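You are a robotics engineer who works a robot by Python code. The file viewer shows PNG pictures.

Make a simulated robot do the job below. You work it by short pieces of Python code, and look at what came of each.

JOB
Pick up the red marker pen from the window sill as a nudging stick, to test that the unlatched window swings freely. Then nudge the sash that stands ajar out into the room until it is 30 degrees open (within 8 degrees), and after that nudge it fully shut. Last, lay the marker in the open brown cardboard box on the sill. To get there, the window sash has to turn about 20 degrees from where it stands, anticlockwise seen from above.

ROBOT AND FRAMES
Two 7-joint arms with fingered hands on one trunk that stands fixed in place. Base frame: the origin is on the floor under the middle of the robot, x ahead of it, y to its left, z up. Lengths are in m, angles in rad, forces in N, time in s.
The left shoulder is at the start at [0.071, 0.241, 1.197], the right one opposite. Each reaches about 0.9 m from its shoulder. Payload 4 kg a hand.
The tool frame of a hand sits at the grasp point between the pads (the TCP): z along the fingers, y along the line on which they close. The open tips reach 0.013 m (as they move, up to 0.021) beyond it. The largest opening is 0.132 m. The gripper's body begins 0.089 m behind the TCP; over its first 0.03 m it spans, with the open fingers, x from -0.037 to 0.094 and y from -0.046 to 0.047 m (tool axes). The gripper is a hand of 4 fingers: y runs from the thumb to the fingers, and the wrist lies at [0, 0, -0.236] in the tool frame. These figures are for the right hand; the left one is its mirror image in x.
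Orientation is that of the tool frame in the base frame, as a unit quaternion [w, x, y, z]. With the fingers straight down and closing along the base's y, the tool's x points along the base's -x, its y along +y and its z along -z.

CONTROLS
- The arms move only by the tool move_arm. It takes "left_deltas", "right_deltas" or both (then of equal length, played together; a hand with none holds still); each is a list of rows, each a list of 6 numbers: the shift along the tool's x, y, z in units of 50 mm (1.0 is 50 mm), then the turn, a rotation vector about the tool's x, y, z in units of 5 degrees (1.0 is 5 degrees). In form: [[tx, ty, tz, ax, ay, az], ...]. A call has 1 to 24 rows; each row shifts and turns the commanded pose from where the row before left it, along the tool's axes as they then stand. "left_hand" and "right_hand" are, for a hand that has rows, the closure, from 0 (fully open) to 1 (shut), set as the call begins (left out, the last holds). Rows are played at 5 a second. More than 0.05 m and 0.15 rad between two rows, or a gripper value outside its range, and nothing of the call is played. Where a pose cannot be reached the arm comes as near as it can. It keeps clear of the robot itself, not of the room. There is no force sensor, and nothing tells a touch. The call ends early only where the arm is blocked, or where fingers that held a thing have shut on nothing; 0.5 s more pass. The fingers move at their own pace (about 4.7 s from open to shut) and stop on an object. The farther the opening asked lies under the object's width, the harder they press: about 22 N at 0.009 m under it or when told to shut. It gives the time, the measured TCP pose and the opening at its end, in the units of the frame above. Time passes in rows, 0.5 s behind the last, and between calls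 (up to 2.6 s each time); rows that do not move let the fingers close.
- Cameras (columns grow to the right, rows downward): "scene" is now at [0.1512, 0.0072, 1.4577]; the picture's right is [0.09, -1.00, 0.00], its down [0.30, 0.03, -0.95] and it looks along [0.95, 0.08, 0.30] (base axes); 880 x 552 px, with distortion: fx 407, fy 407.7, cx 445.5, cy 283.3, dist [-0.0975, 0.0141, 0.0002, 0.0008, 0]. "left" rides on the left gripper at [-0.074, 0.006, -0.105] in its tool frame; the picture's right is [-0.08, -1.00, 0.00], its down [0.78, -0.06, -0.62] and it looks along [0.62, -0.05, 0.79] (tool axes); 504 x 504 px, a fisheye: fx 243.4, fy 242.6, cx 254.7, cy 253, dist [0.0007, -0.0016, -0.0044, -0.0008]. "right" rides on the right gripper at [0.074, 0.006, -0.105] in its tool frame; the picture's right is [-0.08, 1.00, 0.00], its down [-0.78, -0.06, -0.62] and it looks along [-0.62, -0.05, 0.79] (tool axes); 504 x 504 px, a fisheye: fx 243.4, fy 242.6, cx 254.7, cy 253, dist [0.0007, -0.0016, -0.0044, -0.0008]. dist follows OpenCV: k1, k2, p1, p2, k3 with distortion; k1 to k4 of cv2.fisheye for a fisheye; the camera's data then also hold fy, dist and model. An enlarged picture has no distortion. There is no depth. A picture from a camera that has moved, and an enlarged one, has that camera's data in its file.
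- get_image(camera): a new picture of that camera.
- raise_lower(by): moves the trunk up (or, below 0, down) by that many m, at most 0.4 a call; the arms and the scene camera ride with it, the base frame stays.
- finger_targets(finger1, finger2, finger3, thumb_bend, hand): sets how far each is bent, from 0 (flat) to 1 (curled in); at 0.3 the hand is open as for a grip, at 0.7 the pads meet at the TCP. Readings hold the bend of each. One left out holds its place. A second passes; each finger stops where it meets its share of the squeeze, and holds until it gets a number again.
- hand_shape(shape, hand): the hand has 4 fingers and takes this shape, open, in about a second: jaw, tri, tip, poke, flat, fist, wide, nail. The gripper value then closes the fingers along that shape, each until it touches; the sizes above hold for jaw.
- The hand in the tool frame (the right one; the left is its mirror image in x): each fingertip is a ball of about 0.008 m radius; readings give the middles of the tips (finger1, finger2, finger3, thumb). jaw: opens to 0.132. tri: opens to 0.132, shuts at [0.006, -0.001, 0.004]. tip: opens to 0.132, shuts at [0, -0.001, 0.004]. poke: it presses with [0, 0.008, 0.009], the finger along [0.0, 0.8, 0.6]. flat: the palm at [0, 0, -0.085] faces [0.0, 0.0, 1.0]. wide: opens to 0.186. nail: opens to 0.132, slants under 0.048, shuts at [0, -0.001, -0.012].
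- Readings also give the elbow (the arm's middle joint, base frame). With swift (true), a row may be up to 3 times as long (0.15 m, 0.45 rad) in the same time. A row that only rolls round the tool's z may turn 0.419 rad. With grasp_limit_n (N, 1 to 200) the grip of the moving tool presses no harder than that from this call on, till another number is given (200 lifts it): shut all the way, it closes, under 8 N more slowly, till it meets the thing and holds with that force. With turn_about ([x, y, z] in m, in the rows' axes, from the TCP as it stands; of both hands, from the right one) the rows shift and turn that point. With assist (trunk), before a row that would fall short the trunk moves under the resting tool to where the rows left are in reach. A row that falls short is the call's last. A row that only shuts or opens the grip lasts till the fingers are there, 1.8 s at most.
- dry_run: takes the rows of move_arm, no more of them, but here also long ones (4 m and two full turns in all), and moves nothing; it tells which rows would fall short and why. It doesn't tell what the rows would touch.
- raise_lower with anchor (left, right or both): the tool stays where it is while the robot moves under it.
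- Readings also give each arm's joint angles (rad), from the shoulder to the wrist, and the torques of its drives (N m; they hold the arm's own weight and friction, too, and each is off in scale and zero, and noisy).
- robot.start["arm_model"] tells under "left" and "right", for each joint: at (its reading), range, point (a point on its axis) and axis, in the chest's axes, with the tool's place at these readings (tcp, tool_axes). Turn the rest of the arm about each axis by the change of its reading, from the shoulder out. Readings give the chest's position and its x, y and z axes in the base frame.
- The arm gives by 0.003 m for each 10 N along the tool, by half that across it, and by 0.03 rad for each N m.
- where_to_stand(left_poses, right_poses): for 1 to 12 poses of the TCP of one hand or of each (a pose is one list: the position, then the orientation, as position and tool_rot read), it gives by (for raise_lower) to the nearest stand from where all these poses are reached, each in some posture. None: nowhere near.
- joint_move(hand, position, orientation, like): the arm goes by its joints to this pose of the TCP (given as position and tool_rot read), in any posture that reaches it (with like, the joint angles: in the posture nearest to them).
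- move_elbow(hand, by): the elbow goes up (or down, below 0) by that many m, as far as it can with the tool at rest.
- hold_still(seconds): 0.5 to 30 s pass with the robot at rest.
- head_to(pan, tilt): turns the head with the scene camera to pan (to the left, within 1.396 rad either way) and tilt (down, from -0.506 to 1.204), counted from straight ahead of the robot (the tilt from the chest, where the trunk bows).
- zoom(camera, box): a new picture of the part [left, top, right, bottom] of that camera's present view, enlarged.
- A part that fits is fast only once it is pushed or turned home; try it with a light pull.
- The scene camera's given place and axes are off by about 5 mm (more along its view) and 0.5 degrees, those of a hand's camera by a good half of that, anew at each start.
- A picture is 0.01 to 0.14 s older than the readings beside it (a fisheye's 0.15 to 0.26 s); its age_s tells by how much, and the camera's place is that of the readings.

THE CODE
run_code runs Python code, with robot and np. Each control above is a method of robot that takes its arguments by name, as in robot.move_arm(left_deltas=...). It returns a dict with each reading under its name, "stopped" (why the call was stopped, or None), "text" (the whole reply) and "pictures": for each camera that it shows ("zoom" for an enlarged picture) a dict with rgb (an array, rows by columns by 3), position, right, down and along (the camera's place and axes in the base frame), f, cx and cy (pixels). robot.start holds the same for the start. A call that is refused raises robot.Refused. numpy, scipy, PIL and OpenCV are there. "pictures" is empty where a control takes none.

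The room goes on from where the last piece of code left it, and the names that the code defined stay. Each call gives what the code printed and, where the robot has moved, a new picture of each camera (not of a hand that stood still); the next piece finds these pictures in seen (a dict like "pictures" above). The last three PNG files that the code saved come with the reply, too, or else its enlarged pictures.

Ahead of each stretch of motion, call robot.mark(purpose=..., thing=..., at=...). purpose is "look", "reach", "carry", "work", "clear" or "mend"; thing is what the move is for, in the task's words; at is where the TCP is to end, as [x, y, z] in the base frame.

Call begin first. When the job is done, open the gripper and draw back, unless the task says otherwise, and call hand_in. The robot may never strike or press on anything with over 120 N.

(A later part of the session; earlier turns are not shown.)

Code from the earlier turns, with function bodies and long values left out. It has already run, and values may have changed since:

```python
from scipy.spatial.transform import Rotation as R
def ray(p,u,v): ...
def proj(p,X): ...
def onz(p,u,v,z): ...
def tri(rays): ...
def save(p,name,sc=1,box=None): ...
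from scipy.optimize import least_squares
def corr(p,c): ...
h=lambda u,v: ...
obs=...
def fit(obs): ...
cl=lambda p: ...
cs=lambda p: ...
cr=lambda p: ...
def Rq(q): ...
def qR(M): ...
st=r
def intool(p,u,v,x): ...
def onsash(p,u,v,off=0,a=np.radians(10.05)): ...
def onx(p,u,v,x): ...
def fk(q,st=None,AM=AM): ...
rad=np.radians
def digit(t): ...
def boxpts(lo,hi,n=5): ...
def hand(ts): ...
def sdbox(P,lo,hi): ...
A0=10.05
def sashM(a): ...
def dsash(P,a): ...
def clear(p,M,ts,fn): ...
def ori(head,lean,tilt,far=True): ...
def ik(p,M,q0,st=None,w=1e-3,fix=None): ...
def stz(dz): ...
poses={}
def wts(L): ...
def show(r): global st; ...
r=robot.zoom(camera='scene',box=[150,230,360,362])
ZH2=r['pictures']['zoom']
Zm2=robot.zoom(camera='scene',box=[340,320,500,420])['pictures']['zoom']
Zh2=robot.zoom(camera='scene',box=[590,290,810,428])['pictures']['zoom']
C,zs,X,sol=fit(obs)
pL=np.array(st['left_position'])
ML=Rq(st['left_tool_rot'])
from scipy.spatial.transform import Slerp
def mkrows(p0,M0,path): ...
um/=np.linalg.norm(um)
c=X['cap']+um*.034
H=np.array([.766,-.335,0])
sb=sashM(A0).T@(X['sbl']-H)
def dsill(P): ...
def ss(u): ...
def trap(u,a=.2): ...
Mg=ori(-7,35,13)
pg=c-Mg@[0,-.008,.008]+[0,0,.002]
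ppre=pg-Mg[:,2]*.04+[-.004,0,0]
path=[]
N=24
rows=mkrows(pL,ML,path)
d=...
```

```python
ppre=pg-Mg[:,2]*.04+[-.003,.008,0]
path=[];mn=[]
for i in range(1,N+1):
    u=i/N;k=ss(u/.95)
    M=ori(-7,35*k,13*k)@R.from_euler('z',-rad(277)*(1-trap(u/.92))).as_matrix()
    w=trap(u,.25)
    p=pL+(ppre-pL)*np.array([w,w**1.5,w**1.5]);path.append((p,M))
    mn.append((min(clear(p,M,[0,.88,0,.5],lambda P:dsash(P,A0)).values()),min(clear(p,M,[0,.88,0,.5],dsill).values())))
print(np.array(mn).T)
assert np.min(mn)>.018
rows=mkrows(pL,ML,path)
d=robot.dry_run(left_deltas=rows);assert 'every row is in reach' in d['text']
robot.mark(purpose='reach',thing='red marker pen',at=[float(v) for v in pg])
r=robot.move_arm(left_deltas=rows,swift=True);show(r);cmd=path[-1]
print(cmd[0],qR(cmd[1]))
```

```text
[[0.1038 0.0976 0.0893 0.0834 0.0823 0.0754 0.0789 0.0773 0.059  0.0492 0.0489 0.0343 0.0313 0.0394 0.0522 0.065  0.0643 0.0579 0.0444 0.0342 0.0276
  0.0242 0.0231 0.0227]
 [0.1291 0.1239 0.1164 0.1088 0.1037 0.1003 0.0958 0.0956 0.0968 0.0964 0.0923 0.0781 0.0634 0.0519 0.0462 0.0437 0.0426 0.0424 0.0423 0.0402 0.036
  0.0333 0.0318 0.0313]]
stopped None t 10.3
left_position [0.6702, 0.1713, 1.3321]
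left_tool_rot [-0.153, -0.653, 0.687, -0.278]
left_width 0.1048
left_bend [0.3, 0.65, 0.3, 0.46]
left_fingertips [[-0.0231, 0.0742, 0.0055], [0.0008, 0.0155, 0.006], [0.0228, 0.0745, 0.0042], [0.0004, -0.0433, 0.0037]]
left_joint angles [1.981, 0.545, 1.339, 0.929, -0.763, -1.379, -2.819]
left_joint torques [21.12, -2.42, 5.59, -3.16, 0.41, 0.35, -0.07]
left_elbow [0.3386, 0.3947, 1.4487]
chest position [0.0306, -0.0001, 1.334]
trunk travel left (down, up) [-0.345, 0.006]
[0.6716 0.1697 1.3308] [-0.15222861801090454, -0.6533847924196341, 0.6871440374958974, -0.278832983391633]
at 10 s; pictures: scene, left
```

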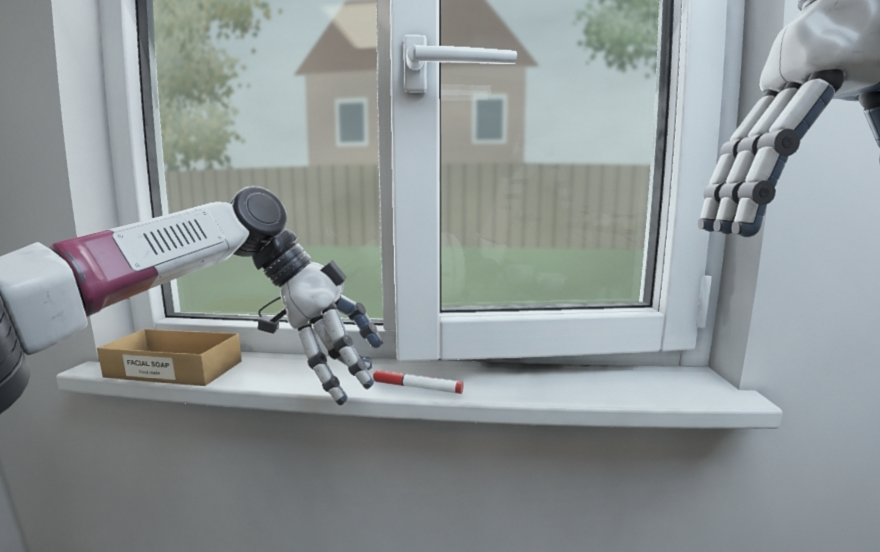

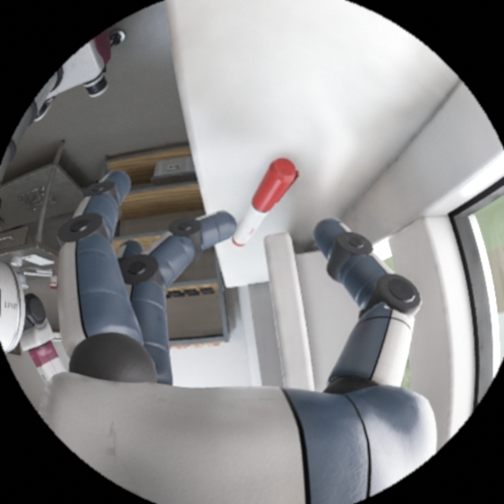

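```python
P3=dict(seen)
ZA=robot.zoom(camera='left',box=[205,135,355,285])['pictures']['zoom']
ZB=robot.zoom(camera='left',box=[215,165,475,425])['pictures']['zoom']
ZC=robot.zoom(camera='scene',box=[230,255,480,412])['pictures']['zoom']
save(ZA,'a.png',2);save(ZB,'b.png',2);save(ZC,'c.png',1.3)
for n in('cap','ring','tail','sbl'):print(n,proj(cl(ZA),X[n])*2+.5,proj(cl(ZB),X[n])*2+.5)
pL=np.array(st['left_position']);ML=Rq(st['left_tool_rot'])
for t in st['left_fingertips']:print(proj(cl(ZA),pL+ML@t)*2+.5,proj(ZA,pL+ML@t)*2+.5,proj(cs(ZC),pL+ML@t)*1.3)
print(ZA['f'],ZA['position'])
```

```text
cap [[503.8767 297.2618]] [[254.4789  74.0524]]
ring [[367.8763 525.6713]] [[218.907  133.7947]]
tail [[232.4644 745.2346]] [[183.4889 191.2233]]
sbl [[381.9335 719.5208]] [[222.5837 184.4976]]
[[-635.382   340.4829]] [[-605.7724  396.5715]] [[519.1241 646.2399]]
[[126.4715 647.9529]] [[135.6032 691.4398]] [[636.1586 492.8335]]
[[-484.6432  811.8534]] [[-465.0476  848.754 ]] [[635.454  570.3606]]
[[774.7416 699.731 ]] [[770.4075 742.8531]] [[675.816  392.1627]]
713.8 [0.658  0.2912 1.3726]
at 10 s; pictures: a.png, b.png, c.png
```

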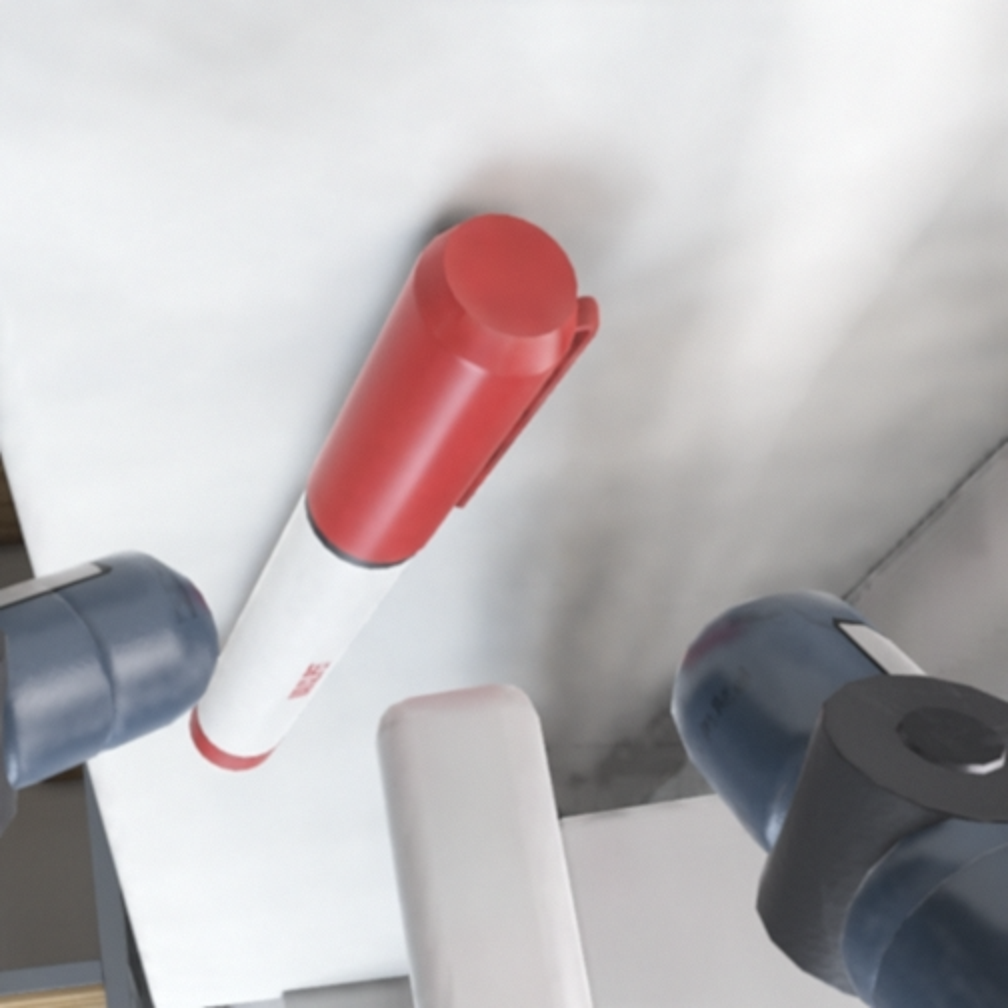

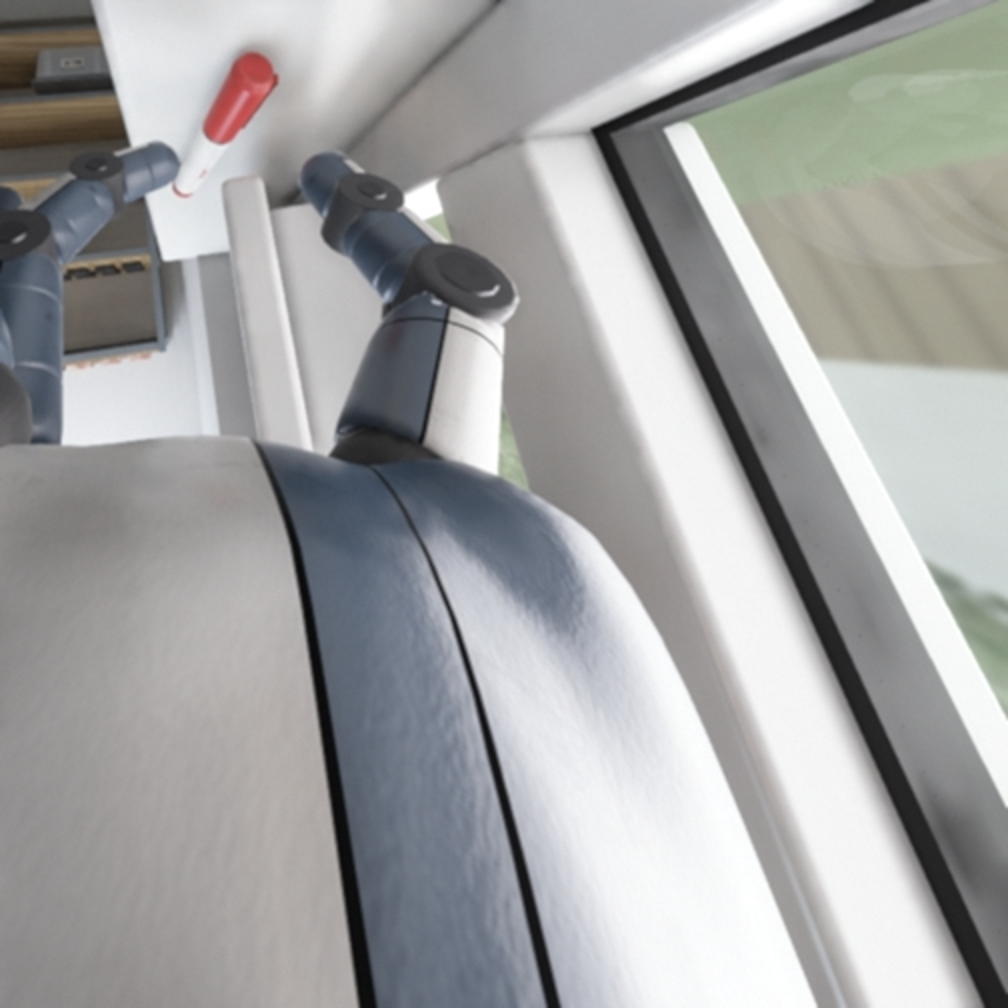

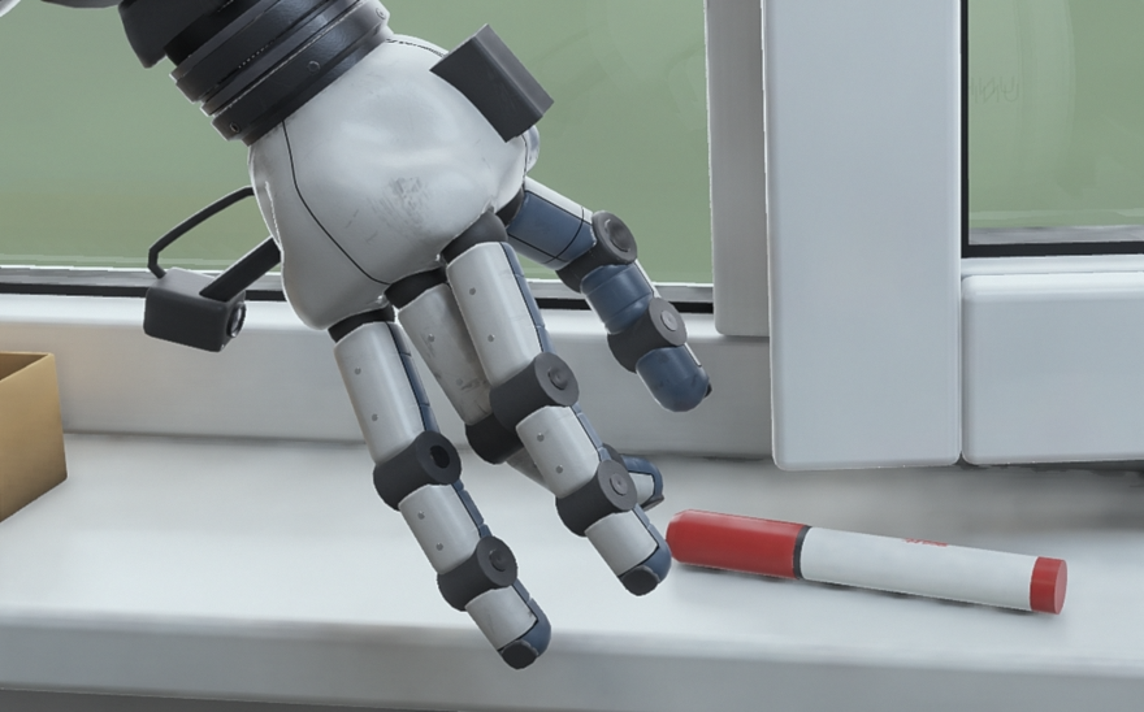

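```python
for n,uv in dict(cap=(511,276),ring=(369,514),tail=(237,728),sbl=(373,703)).items(): obs[n].append(('l',ZA,h(*uv)))
known=[('l',ZA,h(130,642),pL+ML@st['left_fingertips'][1]),('l',ZA,h(770,688),pL+ML@st['left_fingertips'][3]),
       ('s',ZC,(523/1.3,640/1.3),pL+ML@st['left_fingertips'][0]),('s',ZC,(641/1.3,566/1.3),pL+ML@st['left_fingertips'][2]),('s',ZC,(679/1.3,386/1.3),pL+ML@st['left_fingertips'][3])]
def fit(obs):
    names=list(obs)
    X0=np.array([tri([ray(p,*uv) for _,p,uv in obs[n]])[0] for n in names])
    def res(x):
        C=dict(zip('slr',x[:18].reshape(3,6))); zs=x[18]; X=dict(zip(names,x[19:].reshape(-1,3)))
        r=[]
        for n in names:
            for c,p,uv in obs[n]:
                o,d=ray(corr(p,C[c]),*uv); r+=list(np.cross(X[n]-o,d)/0.001)
        for c,p,uv,P in known:
            o,d=ray(corr(p,C[c]),*uv); r+=list(np.cross(P-o,d)/0.001)
        r+=list(C['s']/[.004,.004,.007,.007,.007,.007])+list(C['l']/[.003,.003,.003,.005,.005,.005])+list(C['r']/[.003,.003,.003,.005,.005,.005])
        for n in('fj','rb','rf','bfrb','bbrb'): r.append((X[n][2]-zs)/.0007)
        for n in('cap','ring','tail'): r.append((X[n][2]-zs-.0092)/.0007)
        for n in('sjl','sjr','sbr'): r.append((X[n][2]-X['sbl'][2])/.0007)
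        r+=list((X['bfrb']-X['bfrt'])[:2]/.001)+list((X['bbrb']-X['bbrt'])[:2]/.001)+[(X['bbrt'][2]-X['bfrt'][2])/.001]
        return np.array(r)
    s=least_squares(res,np.r_[np.zeros(18),1.283,X0.ravel()]);x=s.x
    return dict(zip('slr',x[:18].reshape(3,6))),x[18],dict(zip(names,x[19:].reshape(-1,3))),s
C,zs,X,sol=fit(obs);print(sol.cost,C,zs)
for n in X: print(n,X[n])
print('cap dia',np.linalg.norm(X['cap']+um*.005-cl(ZA)['position'])*166/2/ZA['f'],'tail dia',np.linalg.norm(X['tail']-cl(ZA)['position'])*93/2/ZA['f'])
print('clip',onz(cl(ZA),*h(598,318),X['cap'][2]),onz(cl(ZA),*h(467,503),X['cap'][2]))
print('lip back',onz(cl(ZA),*h(536,681),X['sbl'][2]),'body bottom',[onz(cl(ZA),*h(600,812),X['sbl'][2]+d) for d in(.01,.015,.02)])
um=(X['tail']-X['cap']);um[2]=0;Lm=np.linalg.norm(um);um/=Lm;print(um,Lm)
c=X['cap']+um*.034
for hd,ln,tl in[(-7,35,13),(-5,35,10),(-3,35,8),(-1,35,6),(-3,33,8)]:
    M=ori(hd,ln,tl);p=c-M@[0,-.006,.005]
    for q3 in(1.35,1.6):
        q,e=ik(p,M,np.array(st['left_joint angles']),st,fix=(2,q3));print(hd,ln,tl,q,round(e,4))
    print(p,clear(p,M,[0,.88,0,.5],lambda P:dsash(P,A0)),[p+M@t-c for t in st['left_fingertips'][1::2]])
    print(robot.dry_run(left_deltas=mkrows(*cmd,[(p,M)]))['text'])
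```

```text
11.46477598625201 {'s': array([-0.002 , -0.0001,  0.0057, -0.0009, -0.0015, -0.0009]), 'l': array([ 0.0003,  0.0035,  0.0029, -0.0059, -0.002 , -0.0019]), 'r': array([ 0.    ,  0.0012,  0.0022, -0.0021, -0.0025,  0.0001])} 1.281571167275917
cap [0.6961 0.1681 1.2907]
ring [0.6869 0.1208 1.2908]
tail [0.6705 0.0353 1.29  ]
sbl [0.6831 0.1289 1.3202]
sjl [0.693  0.0687 1.3204]
sjr [ 0.7545 -0.2706  1.3201]
sbr [ 0.7646 -0.3307  1.32  ]
fj [ 0.7894 -0.3213  1.2819]
rb [ 0.7891 -0.3713  1.2816]
rf [ 0.7007 -0.3717  1.2816]
hinge [ 0.7619 -0.3337  1.3595]
bfrb [0.6472 0.4172 1.2817]
bfrt [0.6473 0.417  1.3307]
bbrb [0.7436 0.4153 1.2818]
bbrt [0.7437 0.4152 1.3308]
cap dia 0.01799478966613313 tail dia 0.017362512668029594
clip [0.7077 0.1595 1.2907] [0.7002 0.1201 1.2907]
lip back [0.7018 0.1314 1.3202] body bottom [array([0.7149, 0.104 , 1.3302]), array([0.7086, 0.1244, 1.3352]), array([0.7023, 0.1448, 1.3402])]
[-0.1895 -0.9819  0.    ] 0.13532404640755163
-7 35 13 [ 1.9122  0.5018  1.35    0.9505 -0.795  -1.2886 -2.7984] 0.0
-7 35 13 [ 1.8027  0.511   1.5998  0.9505 -1.0037 -1.3699 -2.7319] 0.0
[0.683  0.1376 1.2936] {'f1': 0.0737, 'f2': 0.0294, 'f3': 0.0526, 'th': 0.0155, 'body': 0.0256, 'cam': 0.0111, 'wrist': 0.0608} [array([-0.0211, -0.0014, -0.0043]), array([0.0364, 0.0008, 0.0081])]
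every row is in reach
left fingertips at the last pose, as now bent (base frame): [[0.612, 0.154, 1.264], [0.667, 0.136, 1.288], [0.608, 0.116, 1.29], [0.725, 0.137, 1.299]]
-5 35 10 [ 1.9066  0.4685  1.35    0.8847 -0.7797 -1.3433 -2.7958] 0.0
-5 35 10 [ 1.8042  0.4773  1.5998  0.8847 -0.9914 -1.4198 -2.7321] 0.0
[0.6831 0.1376 1.2939] {'f1': 0.0727, 'f2': 0.0287, 'f3': 0.0497, 'th': 0.0166, 'body': 0.0253, 'cam': 0.0097, 'wrist': 0.0589} [array([-0.0212, -0.0015, -0.0034]), array([0.0367, 0.0009, 0.0066])]
every row is in reach
left fingertips at the last pose, as now bent (base frame): [[0.611, 0.154, 1.267], [0.667, 0.136, 1.289], [0.608, 0.116, 1.293], [0.725, 0.137, 1.298]]
-3 35 8 [ 1.904   0.4514  1.35    0.852  -0.7744 -1.3699 -2.7788] 0.0
-3 35 8 [ 1.8052  0.4599  1.5998  0.852  -0.9877 -1.4442 -2.7167] 0.0
[0.6832 0.1375 1.2941] {'f1': 0.072, 'f2': 0.028, 'f3': 0.0478, 'th': 0.0176, 'body': 0.0248, 'cam': 0.0089, 'wrist': 0.0578} [array([-0.0213, -0.0018, -0.0028]), array([0.0369, 0.0015, 0.0055])]
every row is in reach
left fingertips at the last pose, as now bent (base frame): [[0.61, 0.152, 1.269], [0.667, 0.135, 1.289], [0.608, 0.115, 1.296], [0.725, 0.138, 1.297]]
-1 35 6 [ 1.9009  0.4339  1.35    0.8177 -0.7683 -1.3968 -2.7628] 0.0
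-1 35 6 [ 1.8059  0.4422  1.5998  0.8177 -0.9831 -1.4685 -2.7025] 0.0
[0.6832 0.1374 1.2943] {'f1': 0.0712, 'f2': 0.0274, 'f3': 0.0458, 'th': 0.0184, 'body': 0.0247, 'cam': 0.0083, 'wrist': 0.0569} [array([-0.0213, -0.0021, -0.0022]), array([0.037 , 0.002 , 0.0045])]
every row is in reach
left fingertips at the last pose, as now bent (base frame): [[0.61, 0.151, 1.272], [0.667, 0.135, 1.29], [0.609, 0.114, 1.298], [0.726, 0.138, 1.296]]
-3 33 8 [ 1.9109  0.4382  1.35    0.8476 -0.8046 -1.3832 -2.7664] 0.0
-3 33 8 [ 1.8126  0.4468  1.5998  0.8476 -1.018  -1.4593 -2.7067] 0.0
[0.6832 0.1373 1.2942] {'f1': 0.0713, 'f2': 0.0281, 'f3': 0.0458, 'th': 0.0169, 'body': 0.0213, 'cam': 0.0051, 'wrist': 0.0533} [array([-0.0213, -0.0017, -0.0029]), array([0.0369, 0.0013, 0.0057])]
every row is in reach
left fingertips at the last pose, as now bent (base frame): [[0.61, 0.153, 1.27], [0.667, 0.135, 1.289], [0.608, 0.115, 1.295], [0.725, 0.137, 1.297]]
at 10 s; pictures: scene
```

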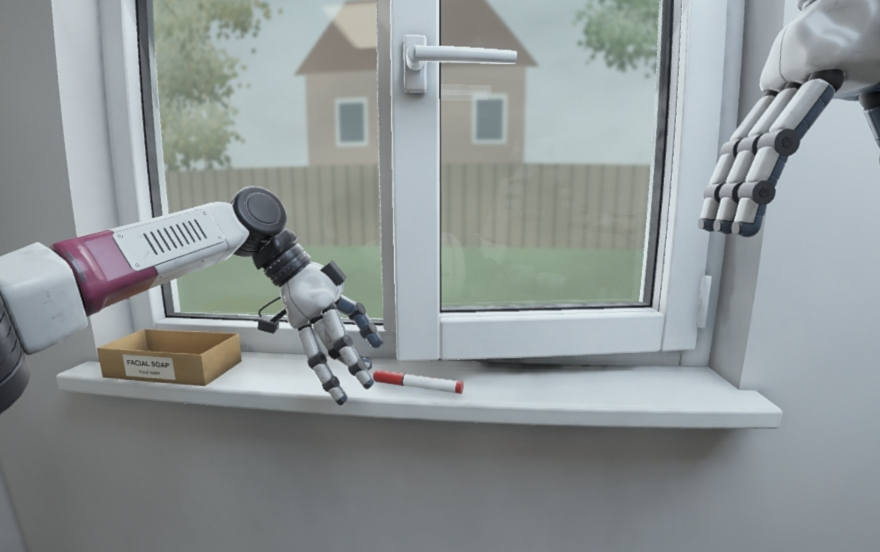

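```python
H=np.array([.765,-.334,0]);sb=sashM(A0).T@(X['sbl']-H)
def seg(a,b,n,prof=lambda u:trap(u,.3)):
    S=Slerp([0,1],R.from_matrix([a[1],b[1]]))
    return [(a[0]+(b[0]-a[0])*prof(i/n),S(min(1,prof(i/n))).as_matrix()) for i in range(1,n+1)]
def go(path,**kw):
    global cmd
    for i in range(0,len(path),24):
        part=path[i:i+24];rows=mkrows(*cmd,part)
        d=robot.dry_run(left_deltas=rows);assert 'every row is in reach' in d['text'],d['text']
        r=robot.move_arm(left_deltas=rows,**kw);cmd=part[-1]
        if r['stopped']:break
    show(r);print('err',np.array(r['left_position'])-cmd[0],R.from_matrix(Rq(r['left_tool_rot'])@cmd[1].T).as_rotvec())
    return r
def tips(): return np.array(st['left_position'])+np.array(st['left_fingertips'])@Rq(st['left_tool_rot']).T
Mg=ori(-4,35,6);pg=c-Mg@[0,-.006,.005]+[0,.001,.0025]
path=seg(cmd,(pg,Mg),9)
print([min(clear(p,M,[0,.88,0,.5],lambda P:dsash(P,A0)).values()) for p,M in path])
print(np.array([p+M@st['left_fingertips'][1]-c for p,M in path]))
r=go(path,grasp_limit_n=10);print(tips(),c)
ZA2=robot.zoom(camera='left',box=[190,150,360,320])['pictures']['zoom']
ZC2=robot.zoom(camera='scene',box=[310,300,490,413])['pictures']['zoom']
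save(ZA2,'a.png',2);save(ZC2,'b.png')
```

```text
[0.0214, 0.019, 0.0153, 0.0127, 0.013, 0.0147, 0.0123, 0.0092, 0.0081]
[[-0.0321  0.0297  0.0319]
 [-0.0311  0.027   0.029 ]
 [-0.0296  0.0226  0.0243]
 [-0.0278  0.0177  0.0191]
 [-0.0261  0.0129  0.014 ]
 [-0.0243  0.008   0.0088]
 [-0.0227  0.0036  0.0041]
 [-0.0217  0.0009  0.0013]
 [-0.0214 -0.      0.0003]]
stopped None t 12.3
left_position [0.6819, 0.141, 1.2982]
left_tool_rot [-0.185, -0.661, 0.686, -0.243]
left_width 0.1038
left_bend [0.3, 0.65, 0.3, 0.46]
left_fingertips [[-0.0231, 0.0742, 0.0055], [0.0008, 0.0155, 0.006], [0.0228, 0.0745, 0.0042], [0.0004, -0.0433, 0.0037]]
left_joint angles [1.904, 0.403, 1.326, 0.742, -0.724, -1.449, -2.848]
left_joint torques [22.43, -1.17, 4.58, -3.63, 0.47, 0.24, -0.21]
left_elbow [0.3618, 0.3494, 1.4325]
chest position [0.0304, -0.0002, 1.334]
trunk travel left (down, up) [-0.345, 0.006]
err [-0.0015  0.0023  0.0014] [-0.0015 -0.0031  0.0006]
[[0.6097 0.1573 1.2739]
 [0.6668 0.137  1.2924]
 [0.6066 0.1206 1.3013]
 [0.7253 0.1382 1.2993]] [0.6897 0.1348 1.2907]
at 12 s; pictures: scene, left, a.png, b.png
```

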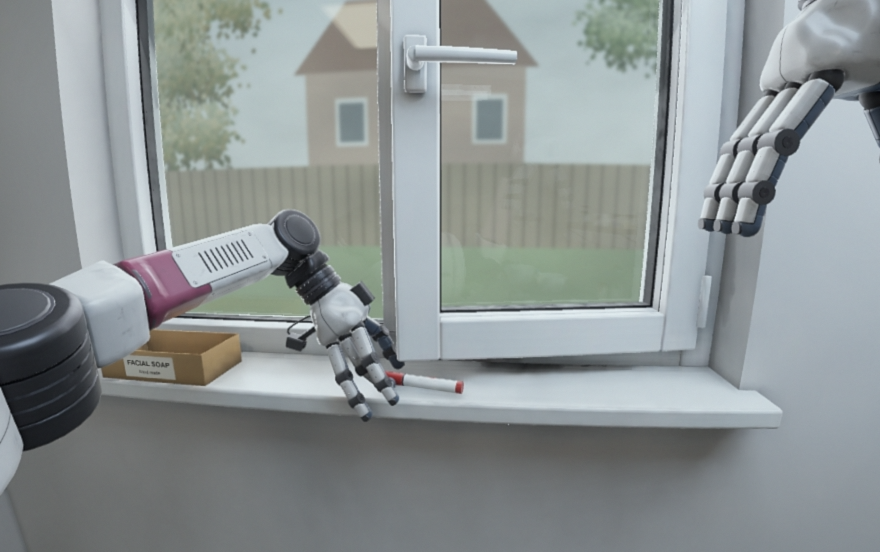

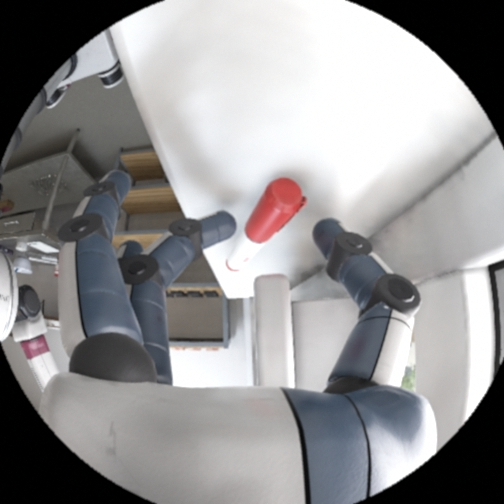

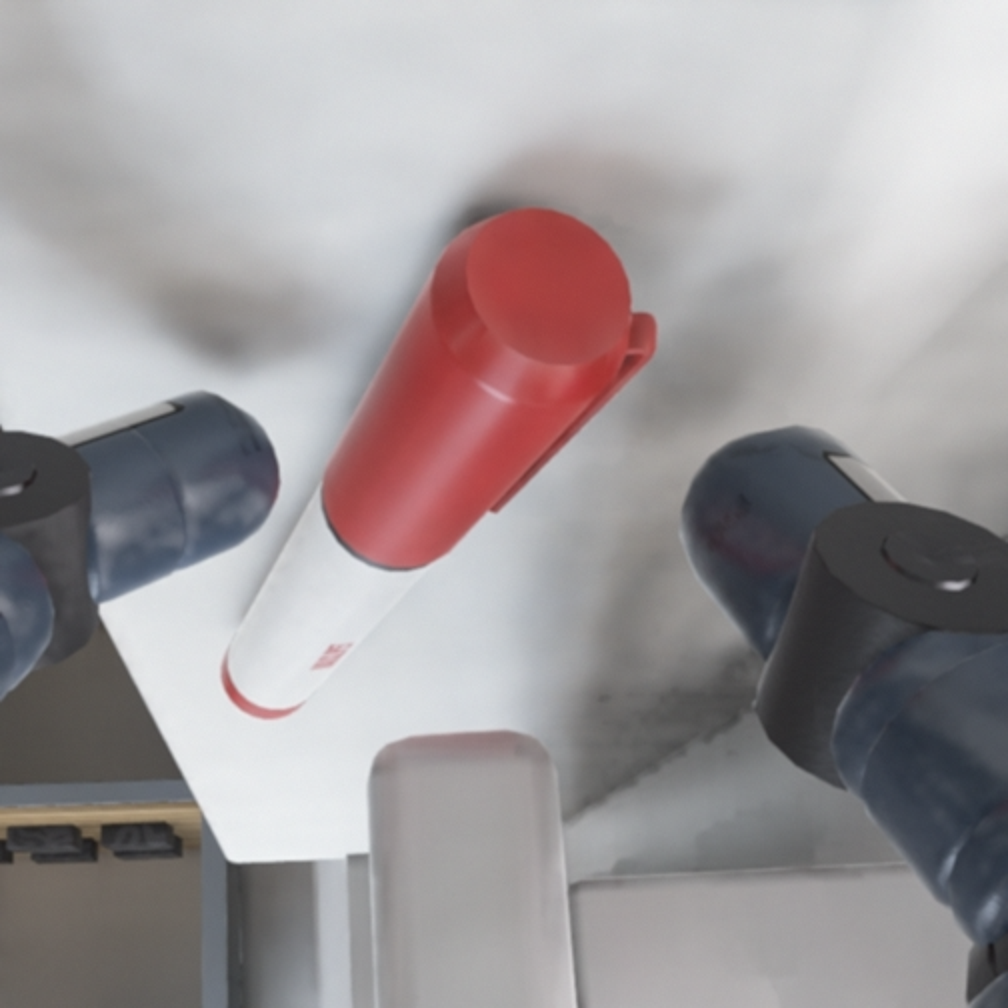

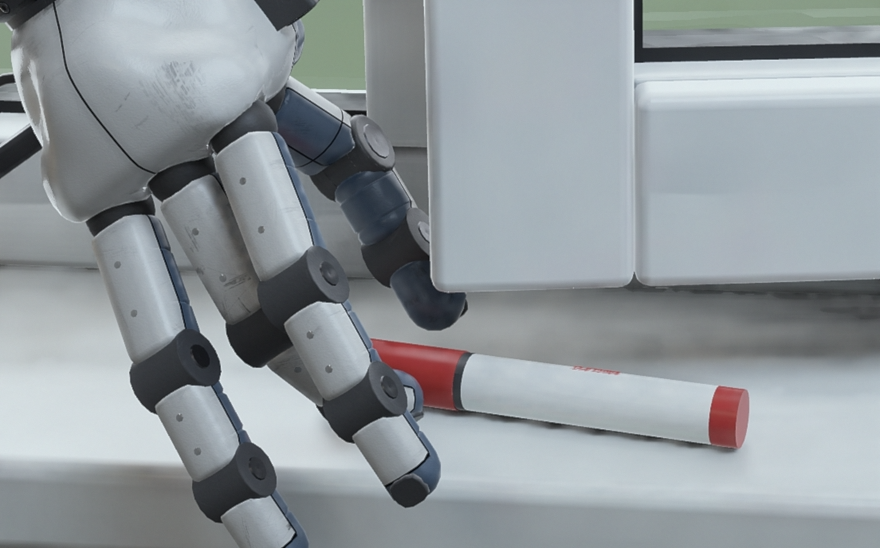

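```python
for n,uv in dict(cap=(549,287),ring=(392,506),tail=(272,672),sbl=(368,737)).items():
    print(n,proj(cl(ZA2),X[n])*2+.5,uv);obs[n].append(('l',ZA2,h(*uv)))
print(proj(cl(ZA2),tips())*2+.5)
known+=[('l',ZA2,h(188,482),tips()[1]),('l',ZA2,h(782,527),tips()[3]),('s',ZC2,(436,300),tips()[3])]
C,zs,X,sol=fit(obs);print(sol.cost,C,zs)
for n in('cap','ring','tail','sbl'):print(n,X[n])
c=X['cap']+um*.034
print(tips()-c)
print('lip back',onz(cl(ZA2),*h(556,729),X['sbl'][2]),'body bottom',[onz(cl(ZA2),*h(600,881),X['sbl'][2]+d) for d in(.01,.012,.015)])
```

```text
cap [[546.1137 274.9395]] (549, 287)
ring [[392.616  498.1868]] (392, 506)
tail [[269.7737 674.0121]] (272, 672)
sbl [[373.7283 738.9154]] (368, 737)
[[-470.8712  181.1917]
 [ 205.8659  458.188 ]
 [-338.3906  604.5709]
 [ 783.7612  505.1066]]
17.09871729304375 {'s': array([-0.0024, -0.    ,  0.0067, -0.002 , -0.0012, -0.0008]), 'l': array([ 0.0008,  0.0023,  0.0033, -0.0067, -0.0019, -0.0035]), 'r': array([ 0.0005,  0.0012,  0.0031, -0.0018, -0.0027,  0.0001])} 1.2808231597306532
cap [0.6966 0.1682 1.29  ]
ring [0.6873 0.121  1.2901]
tail [0.6712 0.0356 1.2891]
sbl [0.6835 0.1292 1.3193]
[[-0.0804  0.0225 -0.0162]
 [-0.0233  0.0022  0.0024]
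 [-0.0835 -0.0142  0.0112]
 [ 0.0351  0.0033  0.0092]]
lip back [0.7017 0.1327 1.3193] body bottom [array([0.7208, 0.0631, 1.3293]), array([0.7144, 0.0907, 1.3313]), array([0.7049, 0.1321, 1.3343])]
at 12 s; pictures: none, as the robot has not moved
```

```python
r=go(seg(cmd,(cmd[0]+[.002,-.0005,-.0037],cmd[1]),2));print(tips()-c)
r=robot.finger_targets(finger2=0.71,thumb_bend=0.69,hand='left');show(r)
r=robot.hold_still(seconds=1.0);show(r);print(tips()-c)
ZA3=robot.zoom(camera='left',box=[190,150,360,320])['pictures']['zoom']
ZC3=robot.zoom(camera='scene',box=[310,300,490,413])['pictures']['zoom']
save(ZA3,'a.png',2);save(ZC3,'b.png')
```

```text
stopped None t 12.9
left_position [0.6847, 0.1399, 1.296]
left_tool_rot [-0.186, -0.659, 0.687, -0.244]
left_width 0.1038
left_bend [0.3, 0.65, 0.3, 0.46]
left_fingertips [[-0.0231, 0.0742, 0.0055], [0.0008, 0.0155, 0.006], [0.0228, 0.0745, 0.0042], [0.0004, -0.0433, 0.0037]]
left_joint angles [1.899, 0.398, 1.326, 0.733, -0.723, -1.447, -2.855]
left_joint torques [20.4, -0.33, 3.49, -2.98, -0.03, 0.32, -0.2]
left_elbow [0.3649, 0.3475, 1.4311]
chest position [0.0303, -0.0002, 1.334]
trunk travel left (down, up) [-0.345, 0.006]
err [-0.0007  0.0017  0.0029] [-0.0044 -0.0044 -0.0036]
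[[-0.0775  0.0216 -0.0185]
 [-0.0205  0.0011  0.0001]
 [-0.0808 -0.015   0.009 ]
 [ 0.0379  0.002   0.0071]]
stopped None t 14.2
left_position [0.6837, 0.1409, 1.2949]
left_tool_rot [-0.186, -0.66, 0.686, -0.244]
left_width 0.086
left_bend [0.3, 0.68, 0.3, 0.64]
left_fingertips [[-0.0231, 0.0742, 0.0055], [0.0, 0.0116, 0.0049], [0.0228, 0.0745, 0.0042], [0.0007, -0.024, 0.0064]]
left_joint angles [1.897, 0.398, 1.325, 0.731, -0.723, -1.449, -2.855]
left_joint torques [20.44, -1.66, 3.78, -3.24, -0.01, 0.15, -0.2]
left_elbow [0.3649, 0.3475, 1.4311]
chest position [0.0301, -0.0002, 1.334]
trunk travel left (down, up) [-0.345, 0.006]
stopped None t 15.3
left_position [0.6847, 0.1412, 1.2968]
left_tool_rot [-0.184, -0.66, 0.685, -0.245]
left_width 0.0822
left_bend [0.3, 0.67, 0.3, 0.66]
left_fingertips [[-0.0231, 0.0742, 0.0055], [0.0004, 0.0143, 0.0069], [0.0228, 0.0745, 0.0042], [0.0001, -0.0198, 0.0056]]
left_joint angles [1.899, 0.396, 1.325, 0.73, -0.723, -1.447, -2.855]
left_joint torques [19.85, -2.19, 3.87, -2.32, 0.18, -0.21, -0.08]
left_elbow [0.3649, 0.3475, 1.4311]
chest position [0.0303, -0.0001, 1.334]
trunk travel left (down, up) [-0.345, 0.006]
[[-0.0775  0.0225 -0.0179]
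 [-0.0192  0.0021  0.0001]
 [-0.0807 -0.0141  0.0096]
 [ 0.0147  0.0029  0.0041]]
at 15 s; pictures: scene, left, a.png, b.png
```

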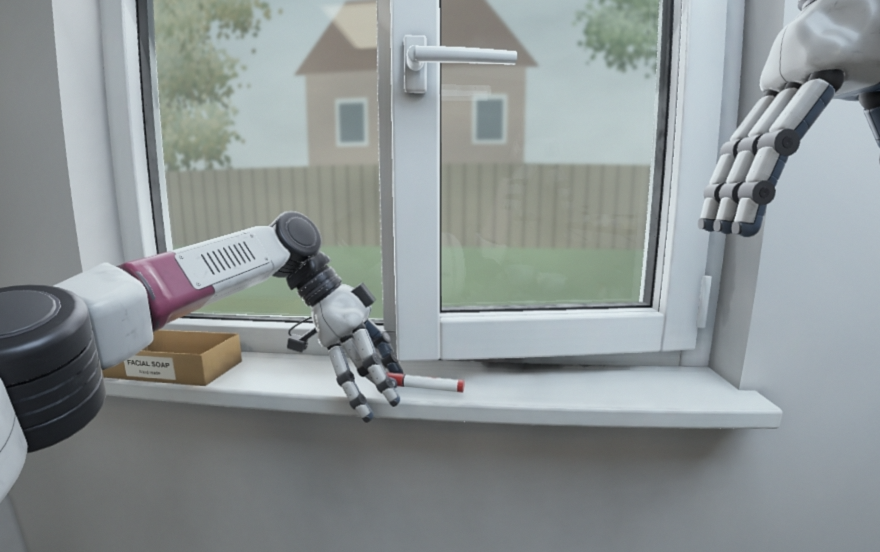

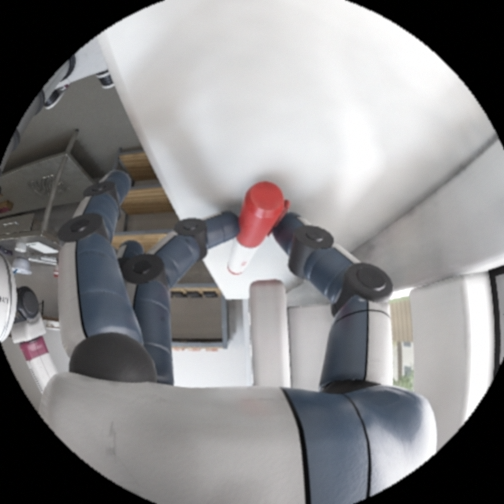

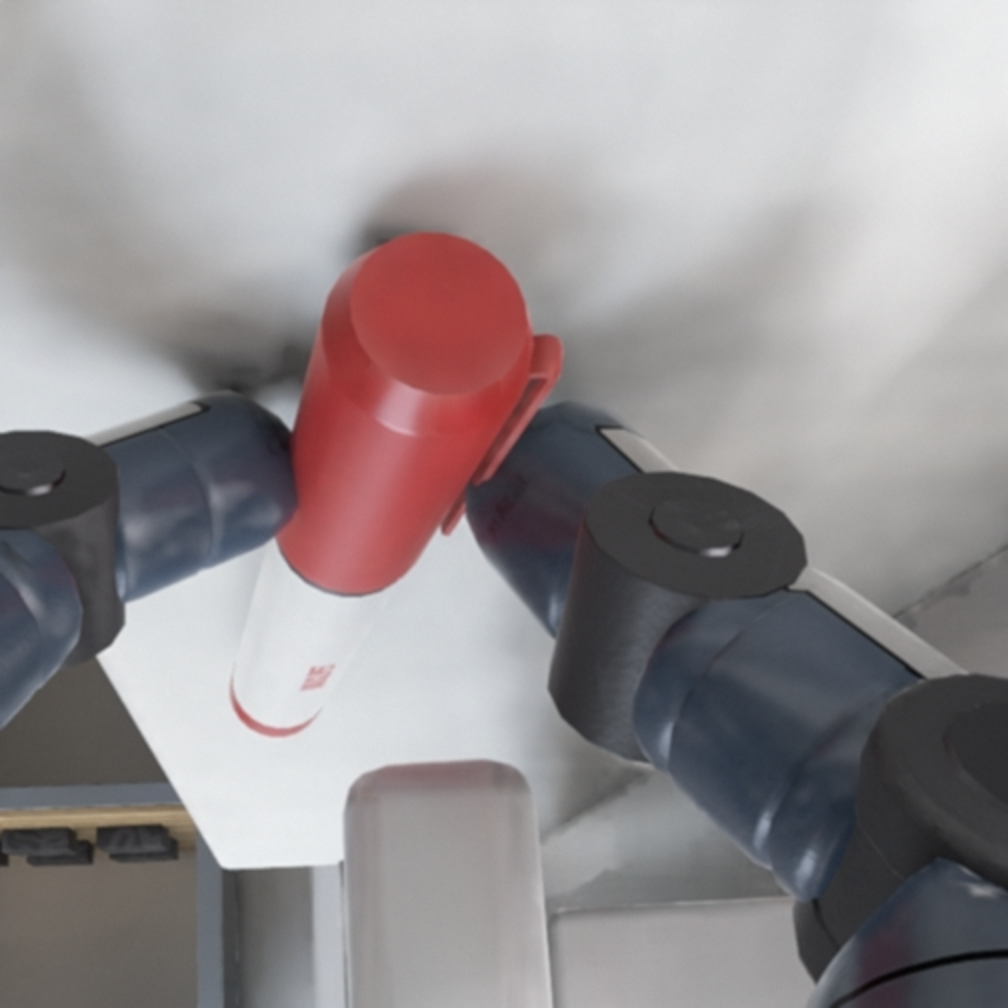

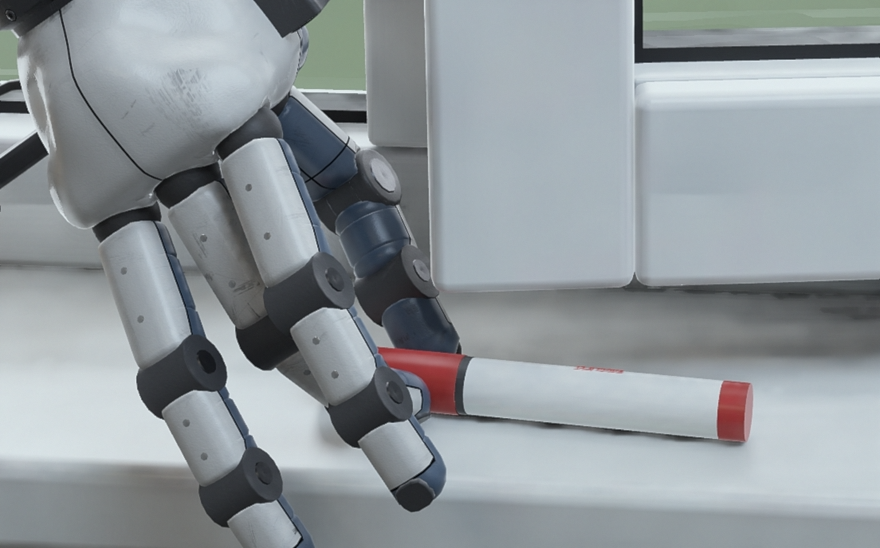

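```python
pin=np.array([0,-.003,.006])
P_a=cmd[0]+cmd[1]@pin;P_b=np.array([.678,.255,1.3045]);print(P_a)
path=[];N=18;q=np.array(st['left_joint angles'])
for i in range(1,N+1):
    u=i/N;w=trap(u,.25);k=trap((u-.08)/.92,.25)
    M=ori(-4+11*w,35-43*k,6+3*k);P=P_a+(P_b-P_a)*np.array([w,w,.35*ss(u/.2)+.65*k**2])
    path.append((P-M@pin,M))
    q,e=ik(*path[-1],q,st)
    print(P,min(clear(*path[-1],[0,.9,0,.85],lambda P:dsash(P,A0)).values()),clear(*path[-1],[0,.9,0,.85],dsill)['f1'],q,round(e,4))
print(robot.dry_run(left_deltas=mkrows(*cmd,path))['text'])
robot.mark(purpose='carry',thing='red marker pen',at=[float(v) for v in path[-1][0]])
r=go(path);print(tips())
ZA4=robot.zoom(camera='left',box=[150,120,390,360])['pictures']['zoom']
ZC4=robot.zoom(camera='scene',box=[240,290,440,415])['pictures']['zoom']
save(ZA4,'a.png',2);save(ZC4,'b.png')
```

```text
[0.6887 0.1347 1.2884]
[0.6887 0.1357 1.2895] 0.0083 0.0152 [ 1.8965  0.3909  1.3233  0.7228 -0.7229 -1.451  -2.8534] 0.0
[0.6884 0.1387 1.2917] 0.011 0.0162 [ 1.9015  0.3958  1.3218  0.7253 -0.7244 -1.4533 -2.8496] 0.0
[0.6879 0.1436 1.2937] 0.013 0.0173 [ 1.9121  0.4023  1.3138  0.7344 -0.7337 -1.4545 -2.8399] 0.0
[0.6873 0.1505 1.2941] 0.0177 0.0184 [ 1.9272  0.4106  1.2984  0.7525 -0.752  -1.4527 -2.8243] 0.0
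[0.6866 0.1592 1.2942] 0.0219 0.0196 [ 1.9476  0.4174  1.2763  0.7743 -0.7788 -1.4518 -2.8036] 0.0
[0.6858 0.1681 1.2945] 0.0245 0.0209 [ 1.9717  0.4178  1.2487  0.794  -0.8122 -1.4548 -2.78  ] 0.0
[0.685  0.177  1.2949] 0.0268 0.0222 [ 1.9954  0.4147  1.2205  0.8105 -0.8463 -1.4605 -2.7571] 0.0
[0.6842 0.1859 1.2954] 0.0291 0.0235 [ 2.0176  0.4092  1.1925  0.8241 -0.8798 -1.4685 -2.7358] 0.0
[0.6834 0.1949 1.2961] 0.0315 0.0247 [ 2.0382  0.4016  1.1647  0.8349 -0.9123 -1.4783 -2.7162] 0.0
[0.6826 0.2038 1.2969] 0.0339 0.026 [ 2.0571  0.392   1.1372  0.8432 -0.9441 -1.49   -2.6983] 0.0
[0.6818 0.2127 1.2979] 0.0365 0.0272 [ 2.0742  0.3807  1.1101  0.8491 -0.9752 -1.5031 -2.6822] 0.0
[0.681  0.2216 1.2989] 0.0392 0.0285 [ 2.0895  0.3679  1.0831  0.8528 -1.0054 -1.5176 -2.668 ] 0.0
[0.6802 0.2305 1.3002] 0.0421 0.0299 [ 2.1029  0.3537  1.0564  0.8543 -1.0351 -1.5333 -2.6557] 0.0
[0.6794 0.2392 1.3015] 0.0445 0.0315 [ 2.1142  0.3381  1.0301  0.8536 -1.064  -1.5499 -2.6456] 0.0
[0.6788 0.2461 1.3028] 0.0443 0.0329 [ 2.1221  0.3233  1.0082  0.8512 -1.0879 -1.5645 -2.6387] 0.0
[0.6784 0.251  1.3037] 0.0442 0.034 [ 2.1269  0.3125  0.9924  0.8488 -1.1047 -1.5752 -2.6346] 0.0
[0.6781 0.254  1.3043] 0.0442 0.0346 [ 2.1295  0.3058  0.983   0.8471 -1.1147 -1.5817 -2.6325] 0.0
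[0.678  0.255  1.3045] 0.0443 0.0349 [ 2.1303  0.3036  0.9799  0.8465 -1.1181 -1.5839 -2.6319] 0.0
every row is in reach
left fingertips at the last pose, as now bent (base frame): [[0.599, 0.271, 1.298], [0.661, 0.255, 1.303], [0.604, 0.226, 1.292], [0.694, 0.258, 1.309]]
stopped None t 19.3
left_position [0.6745, 0.2553, 1.311]
left_tool_rot [-0.102, 0.742, -0.663, -0.002]
left_width 0.0811
left_bend [0.3, 0.65, 0.3, 0.66]
left_fingertips [[-0.0231, 0.0742, 0.0055], [-0.0006, 0.0151, 0.0069], [0.0228, 0.0745, 0.0042], [0.0, -0.0191, 0.0053]]
left_joint angles [2.128, 0.304, 0.99, 0.834, -1.122, -1.595, -2.639]
left_joint torques [21.65, -0.99, 4.23, -5.15, -0.21, -0.1, -0.2]
left_elbow [0.3435, 0.3207, 1.4968]
chest position [0.03, -0.0005, 1.3328]
trunk travel left (down, up) [-0.345, 0.006]
err [0.0003 0.0015 0.0011] [-0.0018  0.0062  0.0015]
[[0.5994 0.2714 1.2978]
 [0.6605 0.2554 1.3021]
 [0.6045 0.226  1.2927]
 [0.694  0.258  1.3086]]
at 19 s; pictures: scene, left, a.png, b.png
```

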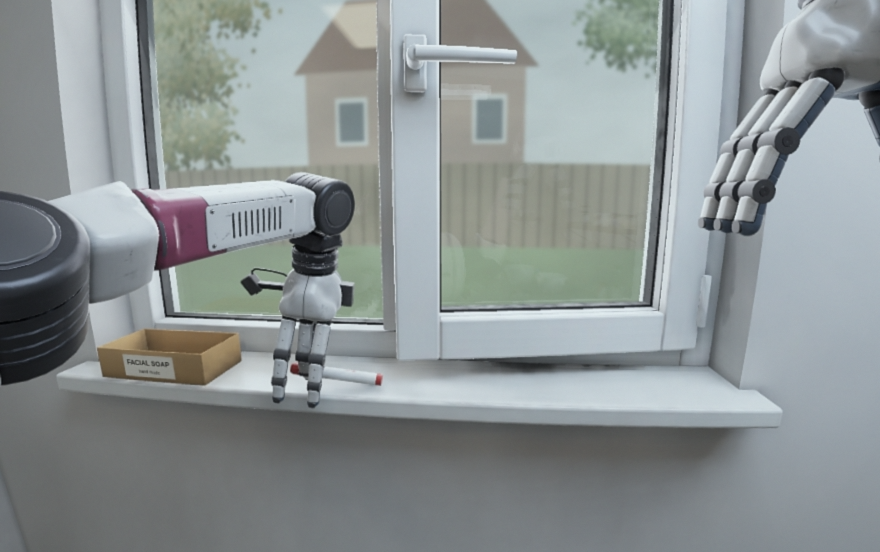

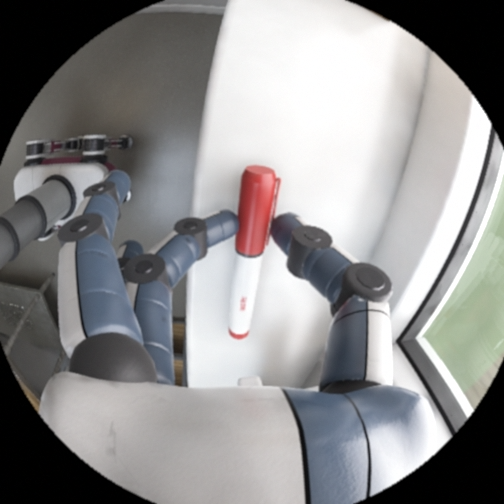

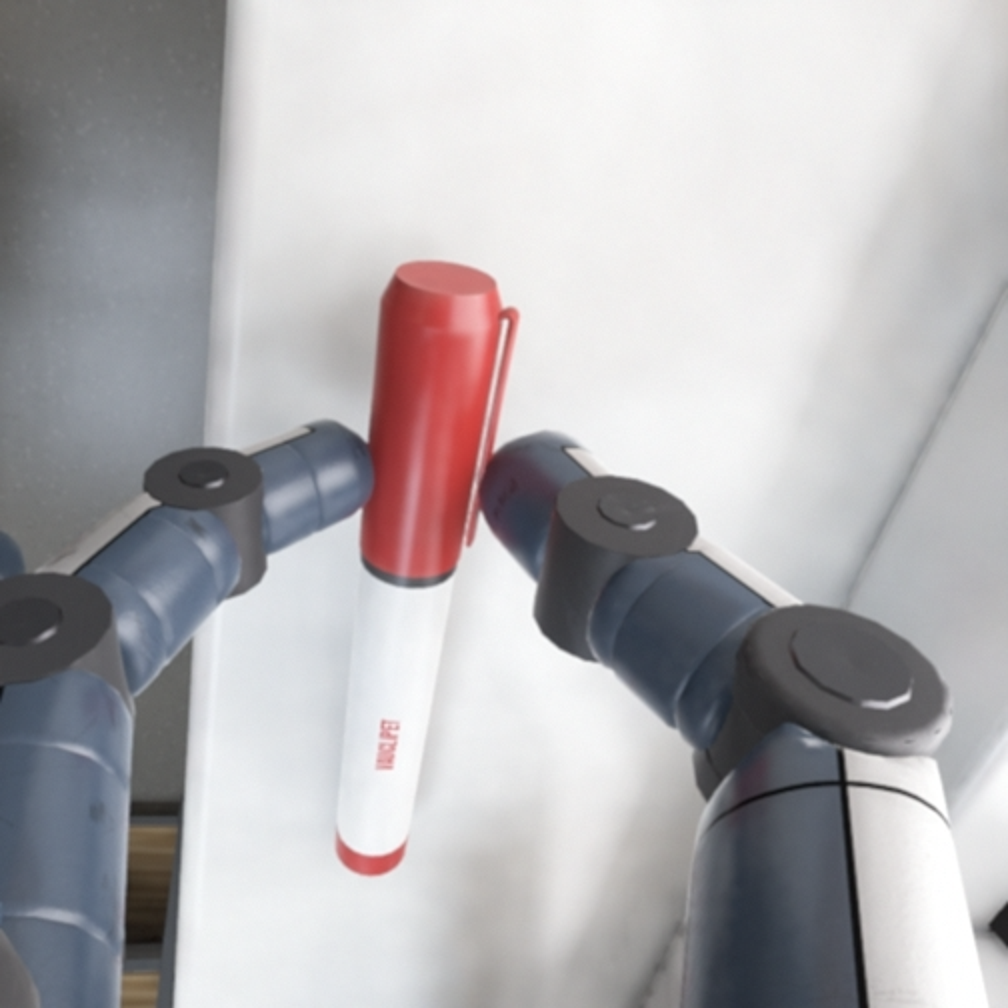

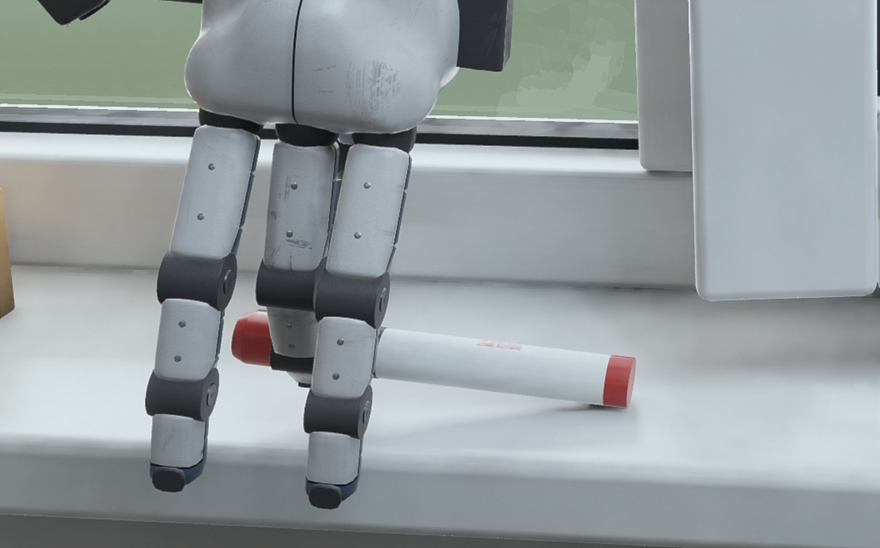

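```python
def totool(P): return Rq(st['left_tool_rot']).T@(P-np.array(st['left_position']))
for a,b in[((446,278),(238,338)),((372,848),(631,382))]:
    P,e=tri([ray(cl(ZA4),*h(*a)),ray(cs(ZC4),*b)]);print(P,totool(P),e)
robot.mark(purpose='reach',thing='red marker pen',at=[float(v) for v in cmd[0]])
r=robot.finger_targets(finger1=0.71,finger3=0.71,hand='left');show(r)
r=robot.hold_still(seconds=1.0);show(r)
ZA5=robot.zoom(camera='left',box=[150,120,390,360])['pictures']['zoom']
ZC5=robot.zoom(camera='scene',box=[240,290,440,415])['pictures']['zoom']
save(ZA5,'a.png',2);save(ZC5,'b.png')
```

```text
[0.6725 0.2889 1.3047] [-0.0324 -0.0005  0.0111] [0.000924035759660892, 0.0009240357596607171]
[0.6837 0.1547 1.2887] [0.1031 0.0044 0.0076] [0.0008921349707276578, 0.0008921349707274634]
stopped None t 20.4
left_position [0.6744, 0.255, 1.3112]
left_tool_rot [-0.102, 0.741, -0.663, -0.001]
left_width 0.0659
left_bend [0.39, 0.65, 0.39, 0.66]
left_fingertips [[-0.0234, 0.0591, 0.009], [0.0008, 0.0146, 0.0081], [0.0229, 0.0588, 0.0104], [0.0, -0.0191, 0.0053]]
left_joint angles [2.128, 0.304, 0.99, 0.834, -1.121, -1.595, -2.639]
left_joint torques [21.25, -1.58, 3.81, -4.77, -0.27, -0.04, -0.17]
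left_elbow [0.3435, 0.3207, 1.4968]
chest position [0.03, -0.0007, 1.3328]
trunk travel left (down, up) [-0.345, 0.006]
stopped None t 21.4
left_position [0.6744, 0.255, 1.3112]
left_tool_rot [-0.102, 0.741, -0.663, -0.001]
left_width 0.0632
left_bend [0.4, 0.64, 0.4, 0.66]
left_fingertips [[-0.0221, 0.0569, 0.0099], [0.0, 0.0154, 0.0095], [0.0227, 0.0568, 0.01], [0.0, -0.0191, 0.0053]]
left_joint angles [2.128, 0.304, 0.99, 0.834, -1.121, -1.595, -2.639]
left_joint torques [21.44, -0.81, 4.14, -5.05, -0.33, -0.02, -0.12]
left_elbow [0.3435, 0.3207, 1.4968]
chest position [0.03, -0.0007, 1.3328]
trunk travel left (down, up) [-0.345, 0.006]
at 21 s; pictures: scene, left, a.png, b.png
```

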